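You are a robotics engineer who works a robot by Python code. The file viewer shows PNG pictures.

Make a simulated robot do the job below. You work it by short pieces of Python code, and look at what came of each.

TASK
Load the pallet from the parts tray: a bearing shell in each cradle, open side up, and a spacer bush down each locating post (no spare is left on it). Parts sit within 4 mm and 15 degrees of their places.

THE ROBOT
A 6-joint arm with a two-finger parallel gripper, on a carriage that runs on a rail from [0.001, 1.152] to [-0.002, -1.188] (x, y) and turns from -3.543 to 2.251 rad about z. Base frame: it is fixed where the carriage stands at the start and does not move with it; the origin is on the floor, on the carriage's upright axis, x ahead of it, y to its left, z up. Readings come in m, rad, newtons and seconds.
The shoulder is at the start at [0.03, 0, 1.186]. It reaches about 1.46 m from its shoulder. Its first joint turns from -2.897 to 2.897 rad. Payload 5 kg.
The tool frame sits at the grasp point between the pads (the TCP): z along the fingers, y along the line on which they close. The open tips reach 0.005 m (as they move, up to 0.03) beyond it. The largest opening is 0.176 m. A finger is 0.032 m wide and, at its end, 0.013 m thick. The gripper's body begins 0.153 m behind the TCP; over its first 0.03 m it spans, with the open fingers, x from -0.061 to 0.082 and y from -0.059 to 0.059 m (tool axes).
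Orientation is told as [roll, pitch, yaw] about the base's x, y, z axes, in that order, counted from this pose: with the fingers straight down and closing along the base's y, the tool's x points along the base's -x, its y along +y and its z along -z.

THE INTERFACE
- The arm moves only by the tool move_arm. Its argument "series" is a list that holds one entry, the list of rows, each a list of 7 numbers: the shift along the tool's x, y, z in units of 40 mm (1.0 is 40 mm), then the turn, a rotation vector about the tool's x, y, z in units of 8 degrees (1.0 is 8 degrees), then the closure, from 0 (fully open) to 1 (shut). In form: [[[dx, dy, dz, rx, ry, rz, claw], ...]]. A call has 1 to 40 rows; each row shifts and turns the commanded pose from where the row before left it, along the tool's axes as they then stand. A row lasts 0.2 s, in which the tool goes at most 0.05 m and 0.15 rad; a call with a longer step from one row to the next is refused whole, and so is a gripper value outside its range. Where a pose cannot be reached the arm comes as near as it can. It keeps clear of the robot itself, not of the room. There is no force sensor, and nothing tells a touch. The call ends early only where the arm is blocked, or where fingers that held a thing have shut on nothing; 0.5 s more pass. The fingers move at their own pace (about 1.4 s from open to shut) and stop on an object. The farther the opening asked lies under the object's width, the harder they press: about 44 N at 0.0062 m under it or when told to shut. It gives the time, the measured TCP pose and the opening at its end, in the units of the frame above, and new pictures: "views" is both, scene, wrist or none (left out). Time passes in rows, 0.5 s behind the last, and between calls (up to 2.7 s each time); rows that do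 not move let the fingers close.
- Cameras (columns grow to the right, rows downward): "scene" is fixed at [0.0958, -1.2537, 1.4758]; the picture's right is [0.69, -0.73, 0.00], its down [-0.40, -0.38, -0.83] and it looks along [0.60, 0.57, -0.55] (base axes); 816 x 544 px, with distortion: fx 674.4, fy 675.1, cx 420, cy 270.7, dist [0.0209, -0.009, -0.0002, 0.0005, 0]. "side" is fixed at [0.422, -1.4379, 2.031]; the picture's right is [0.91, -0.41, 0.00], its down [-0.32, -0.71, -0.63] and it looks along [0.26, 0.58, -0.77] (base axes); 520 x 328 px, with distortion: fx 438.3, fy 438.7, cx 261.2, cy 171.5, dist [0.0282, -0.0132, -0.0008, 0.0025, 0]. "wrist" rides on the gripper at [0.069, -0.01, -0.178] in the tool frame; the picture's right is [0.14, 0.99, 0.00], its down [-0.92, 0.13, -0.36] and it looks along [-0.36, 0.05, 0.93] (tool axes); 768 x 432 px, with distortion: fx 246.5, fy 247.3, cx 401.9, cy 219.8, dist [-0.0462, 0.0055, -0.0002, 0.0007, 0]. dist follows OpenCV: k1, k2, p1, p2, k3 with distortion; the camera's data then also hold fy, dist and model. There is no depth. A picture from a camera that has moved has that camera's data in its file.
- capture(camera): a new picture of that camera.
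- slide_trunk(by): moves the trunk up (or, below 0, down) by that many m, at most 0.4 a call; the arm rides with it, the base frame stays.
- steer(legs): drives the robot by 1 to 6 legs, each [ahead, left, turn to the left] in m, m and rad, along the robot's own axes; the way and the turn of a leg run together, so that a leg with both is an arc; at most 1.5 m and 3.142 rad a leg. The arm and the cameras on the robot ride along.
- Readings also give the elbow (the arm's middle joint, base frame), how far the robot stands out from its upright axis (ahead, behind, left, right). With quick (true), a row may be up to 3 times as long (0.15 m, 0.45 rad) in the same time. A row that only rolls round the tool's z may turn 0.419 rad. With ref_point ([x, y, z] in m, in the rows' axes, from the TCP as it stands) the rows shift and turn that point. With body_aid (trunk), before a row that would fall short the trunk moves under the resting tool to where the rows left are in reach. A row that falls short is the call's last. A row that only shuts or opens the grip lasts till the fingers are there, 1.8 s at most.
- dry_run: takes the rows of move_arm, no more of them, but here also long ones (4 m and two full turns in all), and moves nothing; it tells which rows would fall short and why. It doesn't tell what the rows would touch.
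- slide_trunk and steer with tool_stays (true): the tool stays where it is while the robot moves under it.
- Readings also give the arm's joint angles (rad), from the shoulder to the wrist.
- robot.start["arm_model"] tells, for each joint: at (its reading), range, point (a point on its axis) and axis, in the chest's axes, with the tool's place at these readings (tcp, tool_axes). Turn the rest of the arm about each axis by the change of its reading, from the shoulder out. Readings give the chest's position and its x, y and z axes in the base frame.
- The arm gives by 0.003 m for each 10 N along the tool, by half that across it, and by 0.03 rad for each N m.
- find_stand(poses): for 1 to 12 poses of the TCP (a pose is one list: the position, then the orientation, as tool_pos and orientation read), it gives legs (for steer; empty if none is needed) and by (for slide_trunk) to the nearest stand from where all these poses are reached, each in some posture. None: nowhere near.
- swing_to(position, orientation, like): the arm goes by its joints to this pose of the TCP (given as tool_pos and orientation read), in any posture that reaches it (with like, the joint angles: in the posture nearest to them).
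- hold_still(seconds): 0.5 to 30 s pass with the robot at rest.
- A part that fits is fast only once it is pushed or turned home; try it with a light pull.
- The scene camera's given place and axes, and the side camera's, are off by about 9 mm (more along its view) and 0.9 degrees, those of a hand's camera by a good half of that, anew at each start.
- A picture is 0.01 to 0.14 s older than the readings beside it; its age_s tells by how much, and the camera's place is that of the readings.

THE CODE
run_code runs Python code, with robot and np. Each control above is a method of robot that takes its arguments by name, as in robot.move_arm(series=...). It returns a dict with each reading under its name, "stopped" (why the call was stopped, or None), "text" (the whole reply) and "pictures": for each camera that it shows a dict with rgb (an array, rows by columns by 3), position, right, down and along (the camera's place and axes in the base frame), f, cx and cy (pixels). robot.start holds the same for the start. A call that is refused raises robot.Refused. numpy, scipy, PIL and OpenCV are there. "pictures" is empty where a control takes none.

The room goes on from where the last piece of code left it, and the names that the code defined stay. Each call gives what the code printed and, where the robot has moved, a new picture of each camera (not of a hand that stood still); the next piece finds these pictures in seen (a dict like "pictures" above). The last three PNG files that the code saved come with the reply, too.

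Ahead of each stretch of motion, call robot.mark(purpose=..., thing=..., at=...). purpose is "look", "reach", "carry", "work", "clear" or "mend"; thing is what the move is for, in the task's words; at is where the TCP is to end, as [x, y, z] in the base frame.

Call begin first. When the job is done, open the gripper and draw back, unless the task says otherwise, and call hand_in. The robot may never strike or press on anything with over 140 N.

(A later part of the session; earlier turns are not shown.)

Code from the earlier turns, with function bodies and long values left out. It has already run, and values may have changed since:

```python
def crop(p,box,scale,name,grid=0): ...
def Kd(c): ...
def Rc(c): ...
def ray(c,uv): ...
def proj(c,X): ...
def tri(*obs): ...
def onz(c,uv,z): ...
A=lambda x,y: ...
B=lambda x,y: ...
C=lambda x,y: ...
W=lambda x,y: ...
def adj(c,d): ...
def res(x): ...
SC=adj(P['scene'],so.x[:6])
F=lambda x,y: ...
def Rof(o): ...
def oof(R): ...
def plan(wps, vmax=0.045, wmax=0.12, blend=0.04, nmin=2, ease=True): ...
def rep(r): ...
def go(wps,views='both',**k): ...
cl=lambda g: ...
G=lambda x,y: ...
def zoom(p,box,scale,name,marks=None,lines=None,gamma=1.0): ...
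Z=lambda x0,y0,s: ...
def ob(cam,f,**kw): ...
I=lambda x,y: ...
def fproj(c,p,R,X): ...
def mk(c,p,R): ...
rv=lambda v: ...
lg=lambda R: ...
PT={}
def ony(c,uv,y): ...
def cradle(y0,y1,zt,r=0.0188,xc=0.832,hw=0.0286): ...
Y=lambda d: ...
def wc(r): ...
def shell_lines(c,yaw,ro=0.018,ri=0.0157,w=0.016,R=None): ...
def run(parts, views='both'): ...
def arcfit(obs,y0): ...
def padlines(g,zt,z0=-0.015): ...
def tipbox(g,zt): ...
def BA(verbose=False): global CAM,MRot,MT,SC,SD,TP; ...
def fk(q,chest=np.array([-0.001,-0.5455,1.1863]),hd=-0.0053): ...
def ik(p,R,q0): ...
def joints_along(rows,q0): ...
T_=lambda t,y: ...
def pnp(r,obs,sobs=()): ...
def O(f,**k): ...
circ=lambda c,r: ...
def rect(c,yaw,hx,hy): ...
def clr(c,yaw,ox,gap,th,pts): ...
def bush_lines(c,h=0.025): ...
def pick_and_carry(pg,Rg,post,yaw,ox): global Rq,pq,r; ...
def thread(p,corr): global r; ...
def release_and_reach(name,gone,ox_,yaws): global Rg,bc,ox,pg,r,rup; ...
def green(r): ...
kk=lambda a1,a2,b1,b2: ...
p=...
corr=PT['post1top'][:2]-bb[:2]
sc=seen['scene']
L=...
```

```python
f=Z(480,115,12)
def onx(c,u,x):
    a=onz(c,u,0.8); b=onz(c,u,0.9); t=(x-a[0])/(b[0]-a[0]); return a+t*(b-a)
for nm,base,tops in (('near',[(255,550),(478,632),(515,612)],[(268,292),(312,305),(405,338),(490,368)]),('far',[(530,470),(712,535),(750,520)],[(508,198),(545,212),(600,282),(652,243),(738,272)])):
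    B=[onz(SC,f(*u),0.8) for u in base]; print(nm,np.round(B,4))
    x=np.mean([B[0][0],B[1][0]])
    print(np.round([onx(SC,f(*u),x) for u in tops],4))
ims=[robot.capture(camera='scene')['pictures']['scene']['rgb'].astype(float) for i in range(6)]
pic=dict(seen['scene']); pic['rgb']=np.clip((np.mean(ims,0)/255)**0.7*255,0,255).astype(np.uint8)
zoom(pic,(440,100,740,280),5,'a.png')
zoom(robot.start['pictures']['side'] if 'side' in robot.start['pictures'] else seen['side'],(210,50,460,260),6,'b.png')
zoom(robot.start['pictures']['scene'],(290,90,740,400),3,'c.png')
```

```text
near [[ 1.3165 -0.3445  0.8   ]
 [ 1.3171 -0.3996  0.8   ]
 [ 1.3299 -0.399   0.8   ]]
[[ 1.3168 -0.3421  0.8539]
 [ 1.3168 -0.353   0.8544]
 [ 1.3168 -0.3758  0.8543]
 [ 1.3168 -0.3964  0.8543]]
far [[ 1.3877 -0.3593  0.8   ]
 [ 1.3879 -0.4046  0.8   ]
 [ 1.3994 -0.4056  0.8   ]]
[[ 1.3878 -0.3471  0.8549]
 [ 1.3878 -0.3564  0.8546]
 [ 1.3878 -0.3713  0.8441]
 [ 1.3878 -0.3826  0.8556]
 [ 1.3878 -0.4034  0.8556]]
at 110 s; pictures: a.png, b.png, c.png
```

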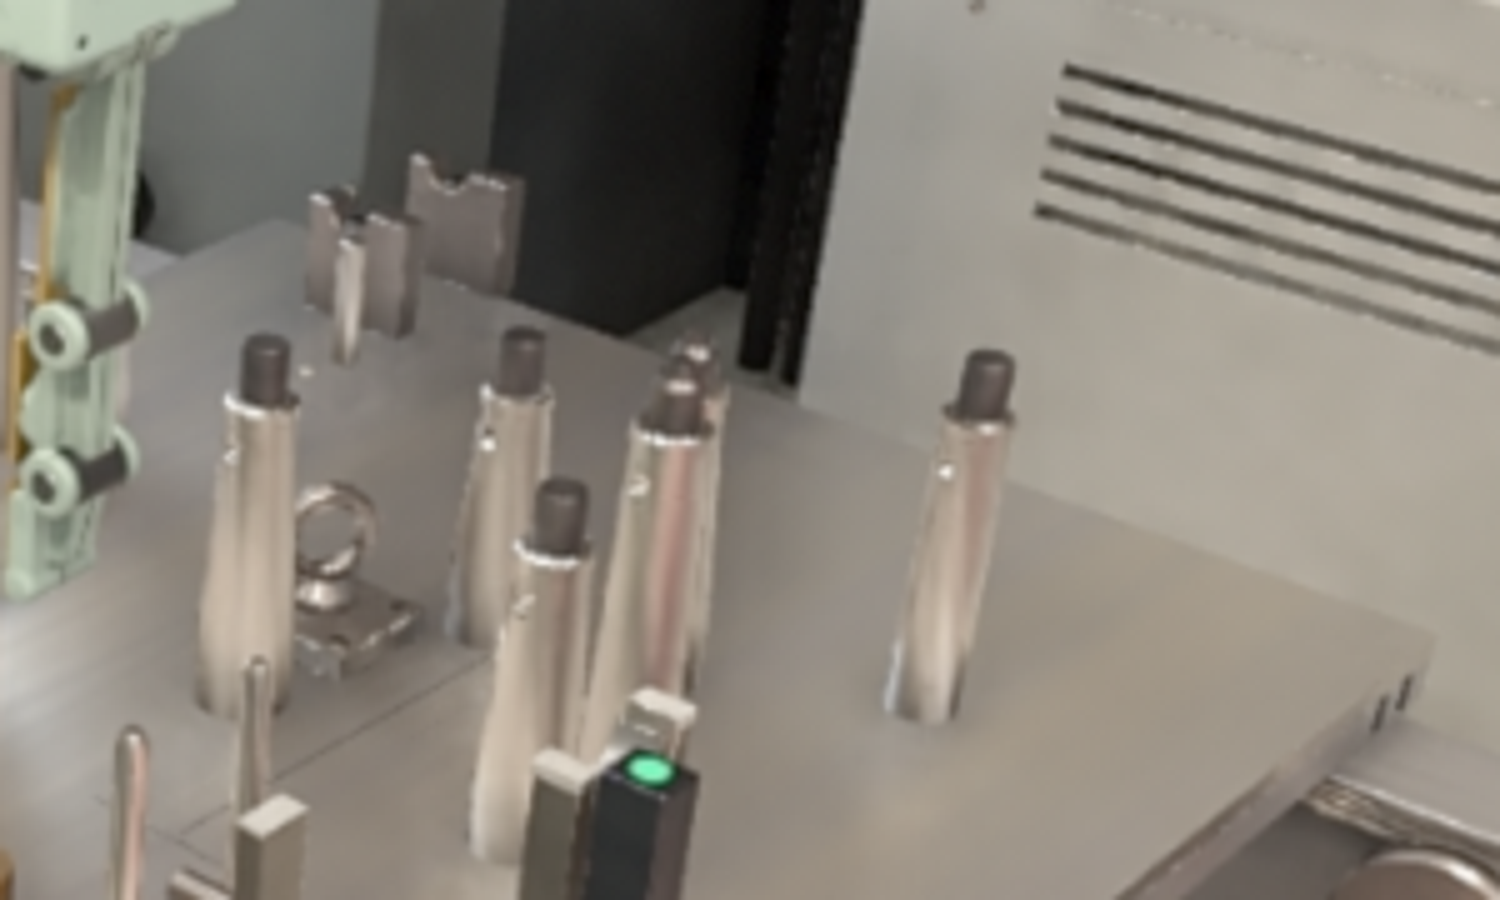

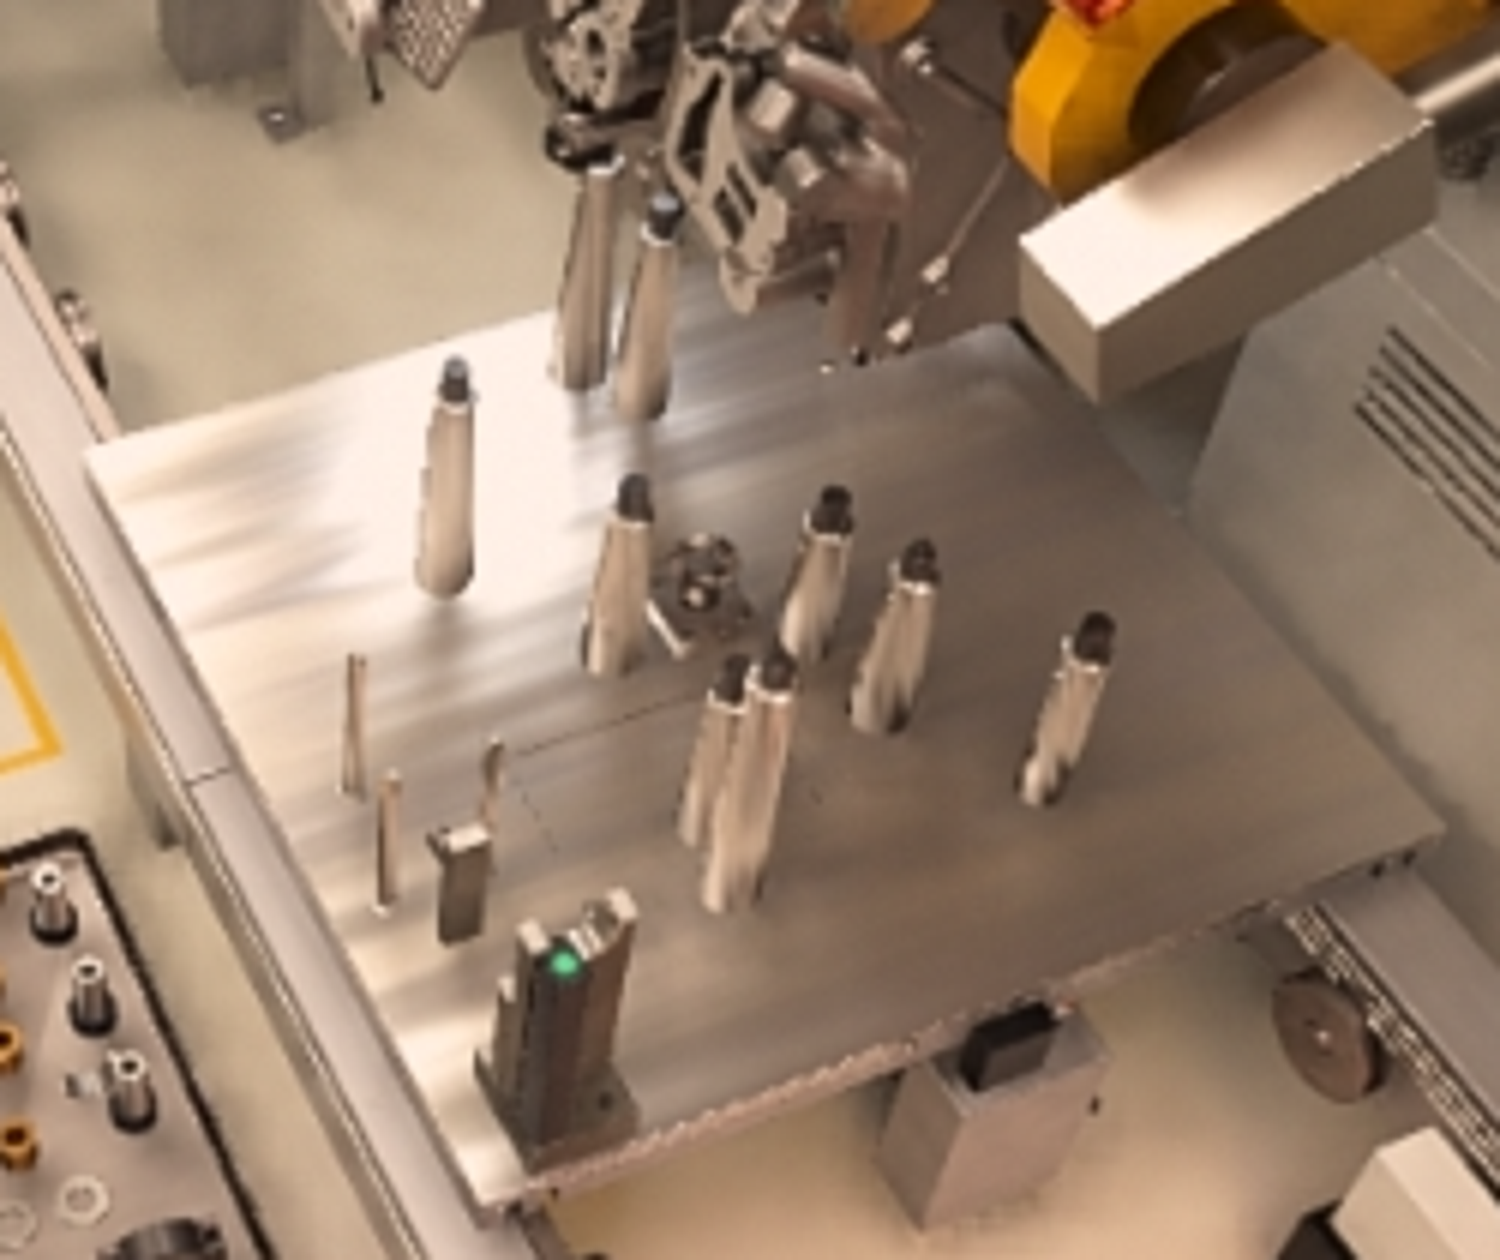

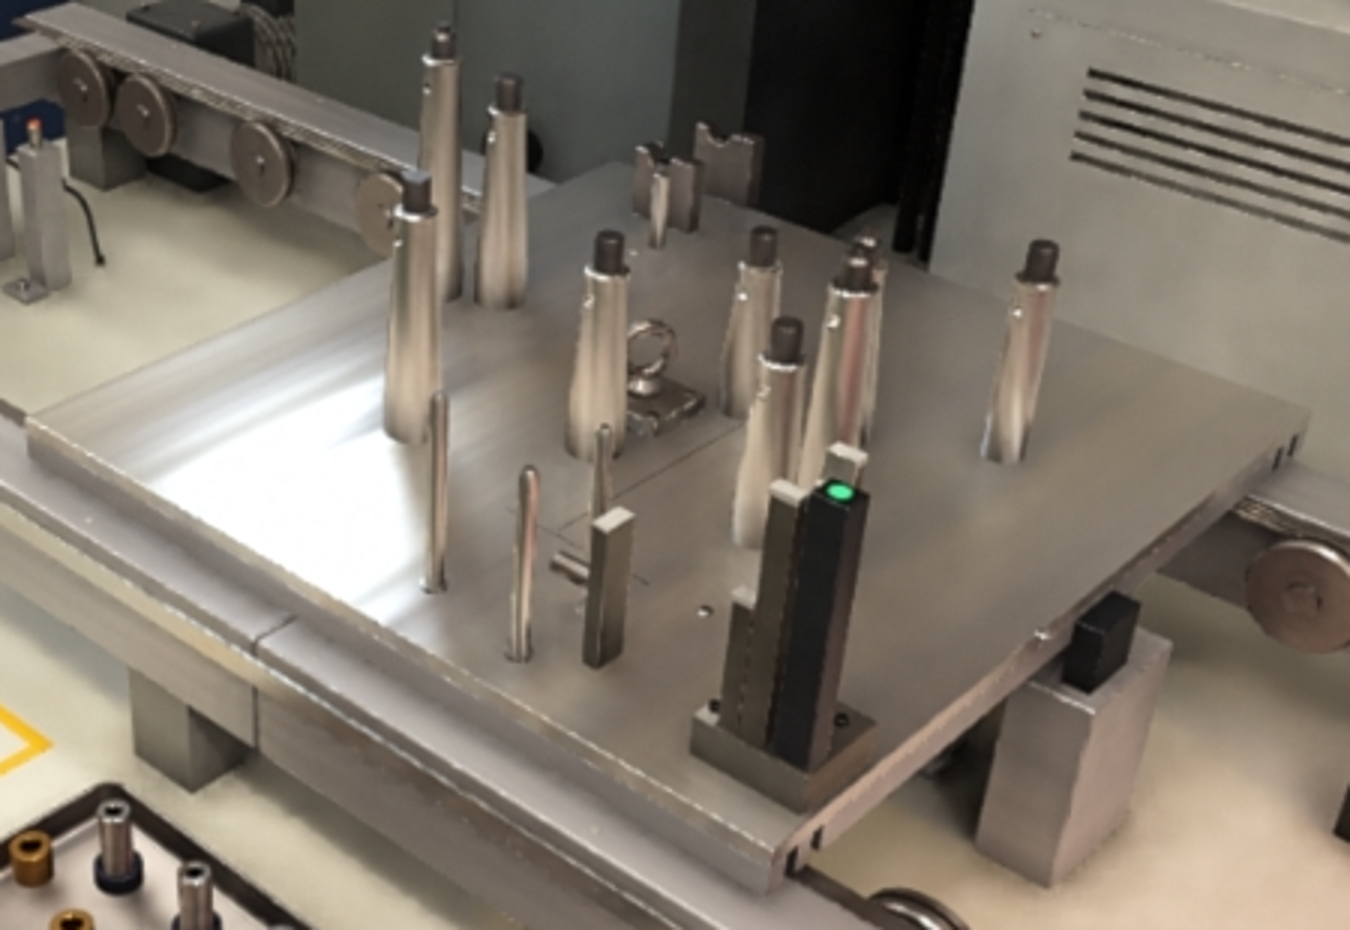

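```python
robot.mark(purpose='clear',thing='loaded pallet',at=[0.64,-0.594,1.06])
r=run([('path',[([0.64,-0.594,1.06],Y(0),0.0)],dict(vmax=0.035))])
print(r['finger_gap'],r['chest axes'])
zoom(r['pictures']['scene'],(400,210,620,380),6,'a.png')
zoom(r['pictures']['wrist'],(60,180,560,420),3,'b.png')
from PIL import Image
A=robot.start['pictures']['scene']['rgb'][340:544,220:470]; B=r['pictures']['scene']['rgb'][340:544,220:470]
Image.fromarray(np.hstack([A,B])).resize((1500,612),Image.BICUBIC).save('c.png')
```

```text
t 112.5 pos [0.6404, -0.5926, 1.0601] ori [0.003, -0.007, 0.004] gap 0.1755 stopped None | cmd [ 0.64  -0.594  1.06 ] [0. 0. 0.]
0.1755 [[1.0, -0.0053, -0.0002], [0.0053, 1.0, -0.0001], [0.0002, 0.0001, 1.0]]
at 112 s; pictures: scene, wrist, side, a.png, b.png, c.png
```

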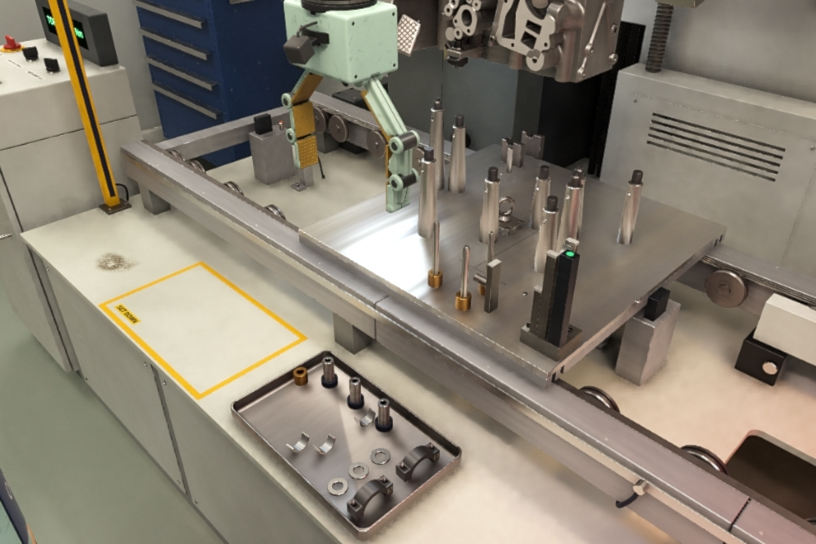

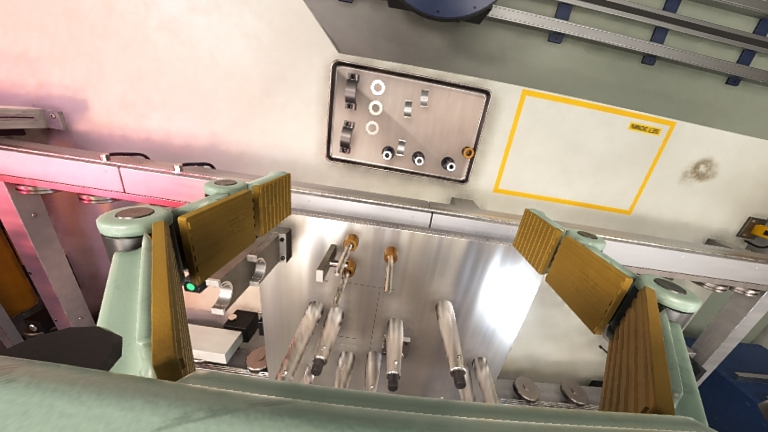

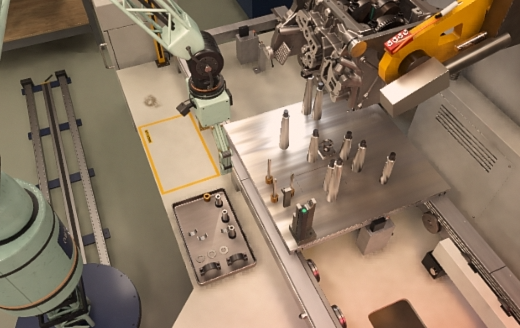

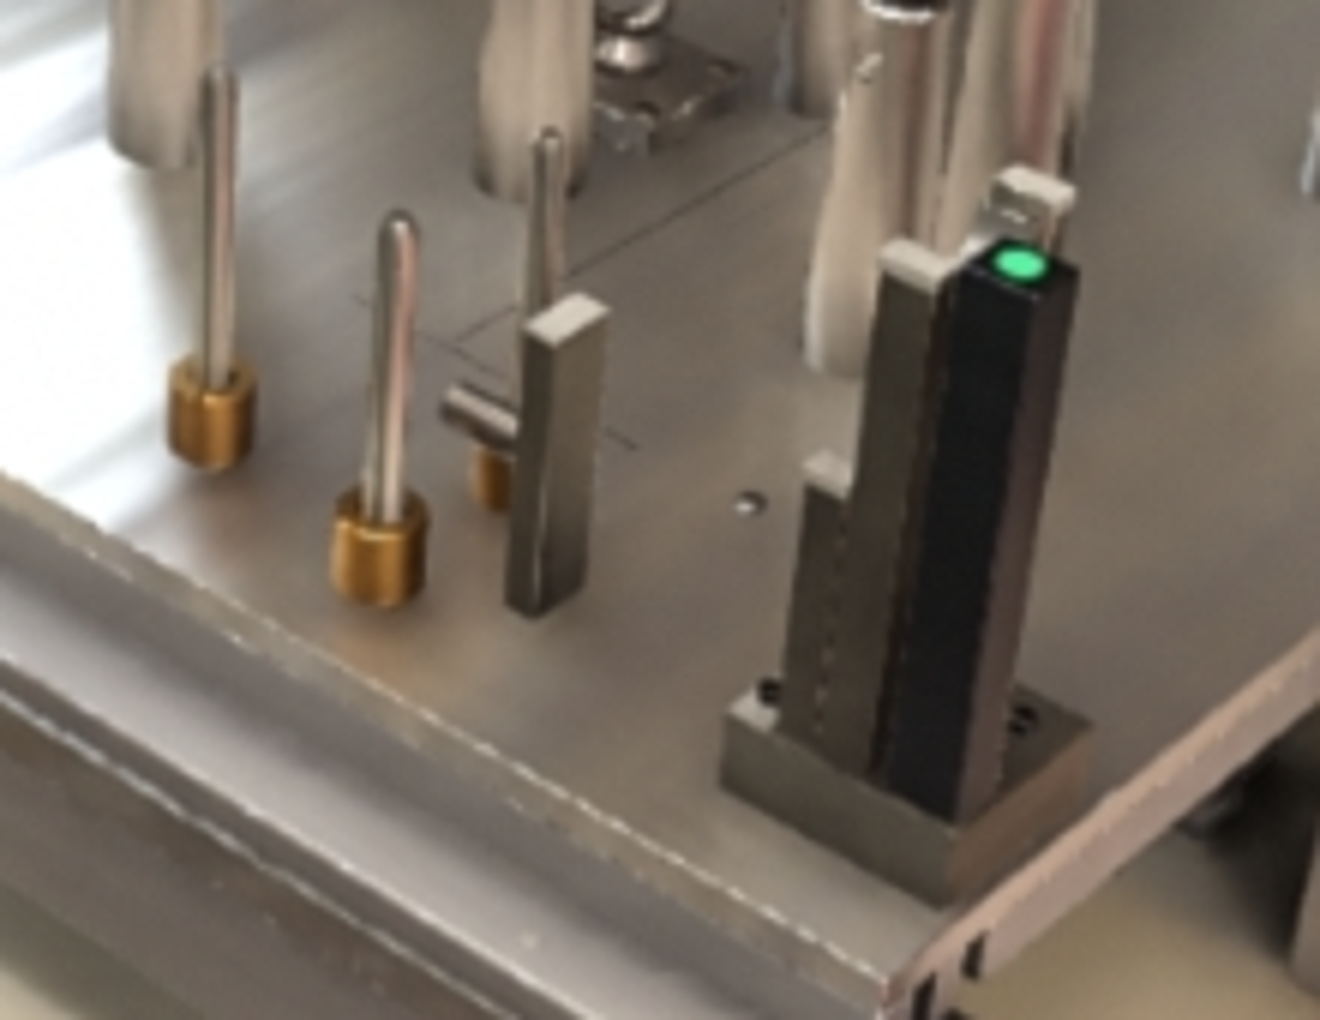

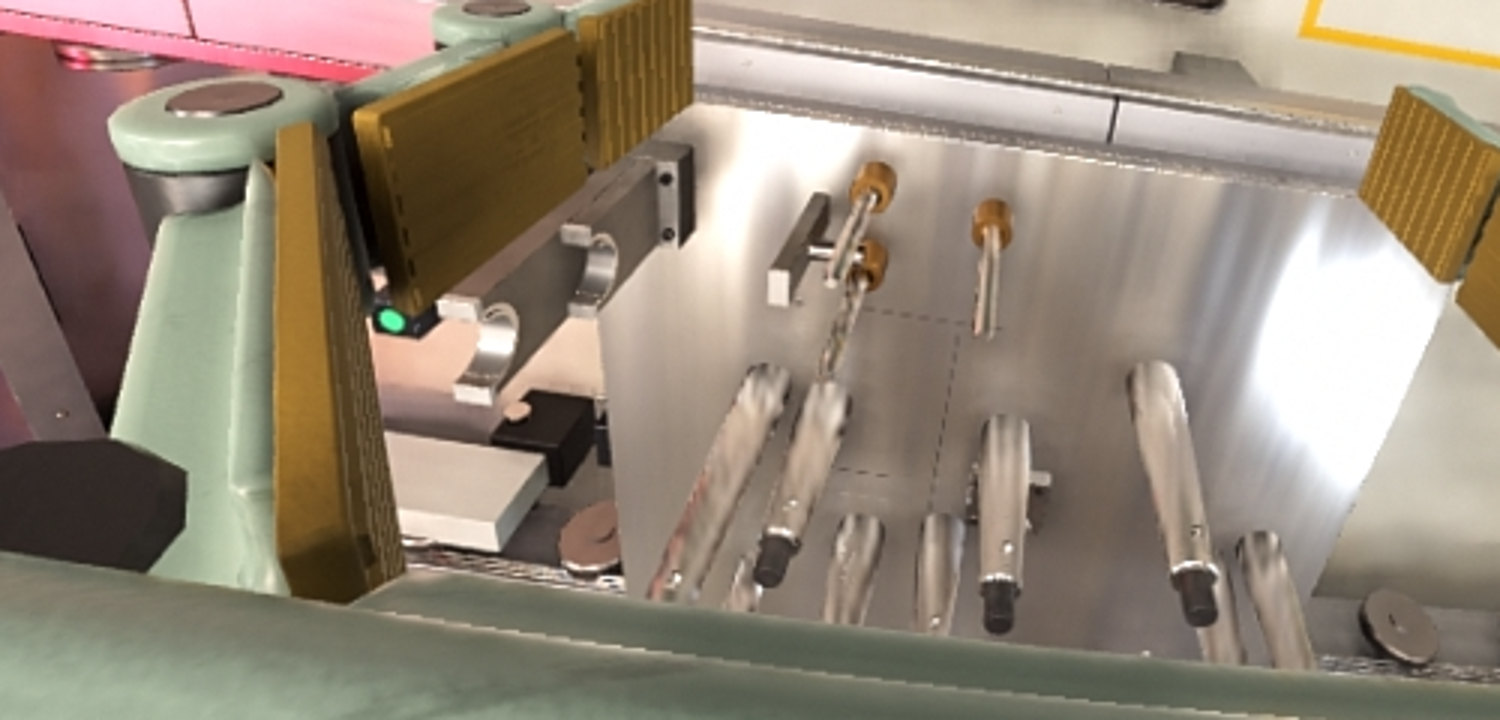

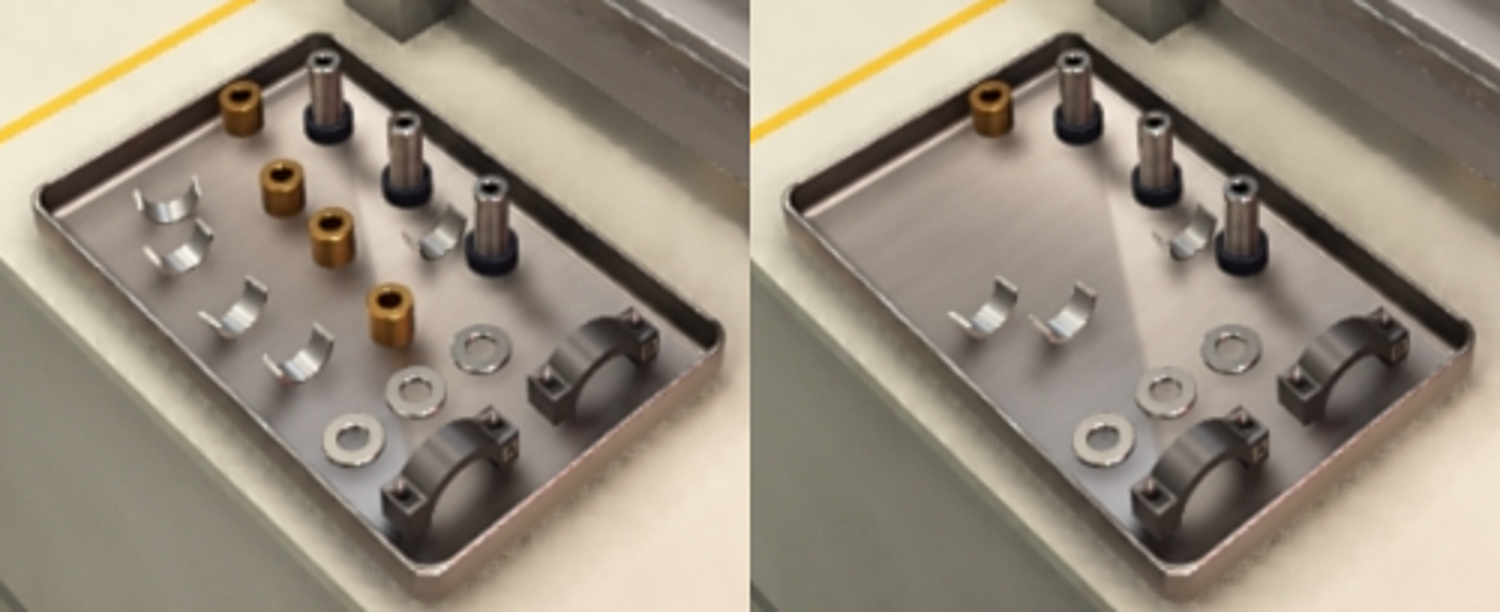

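Request:
hand_in()

```text
Handed in.
```

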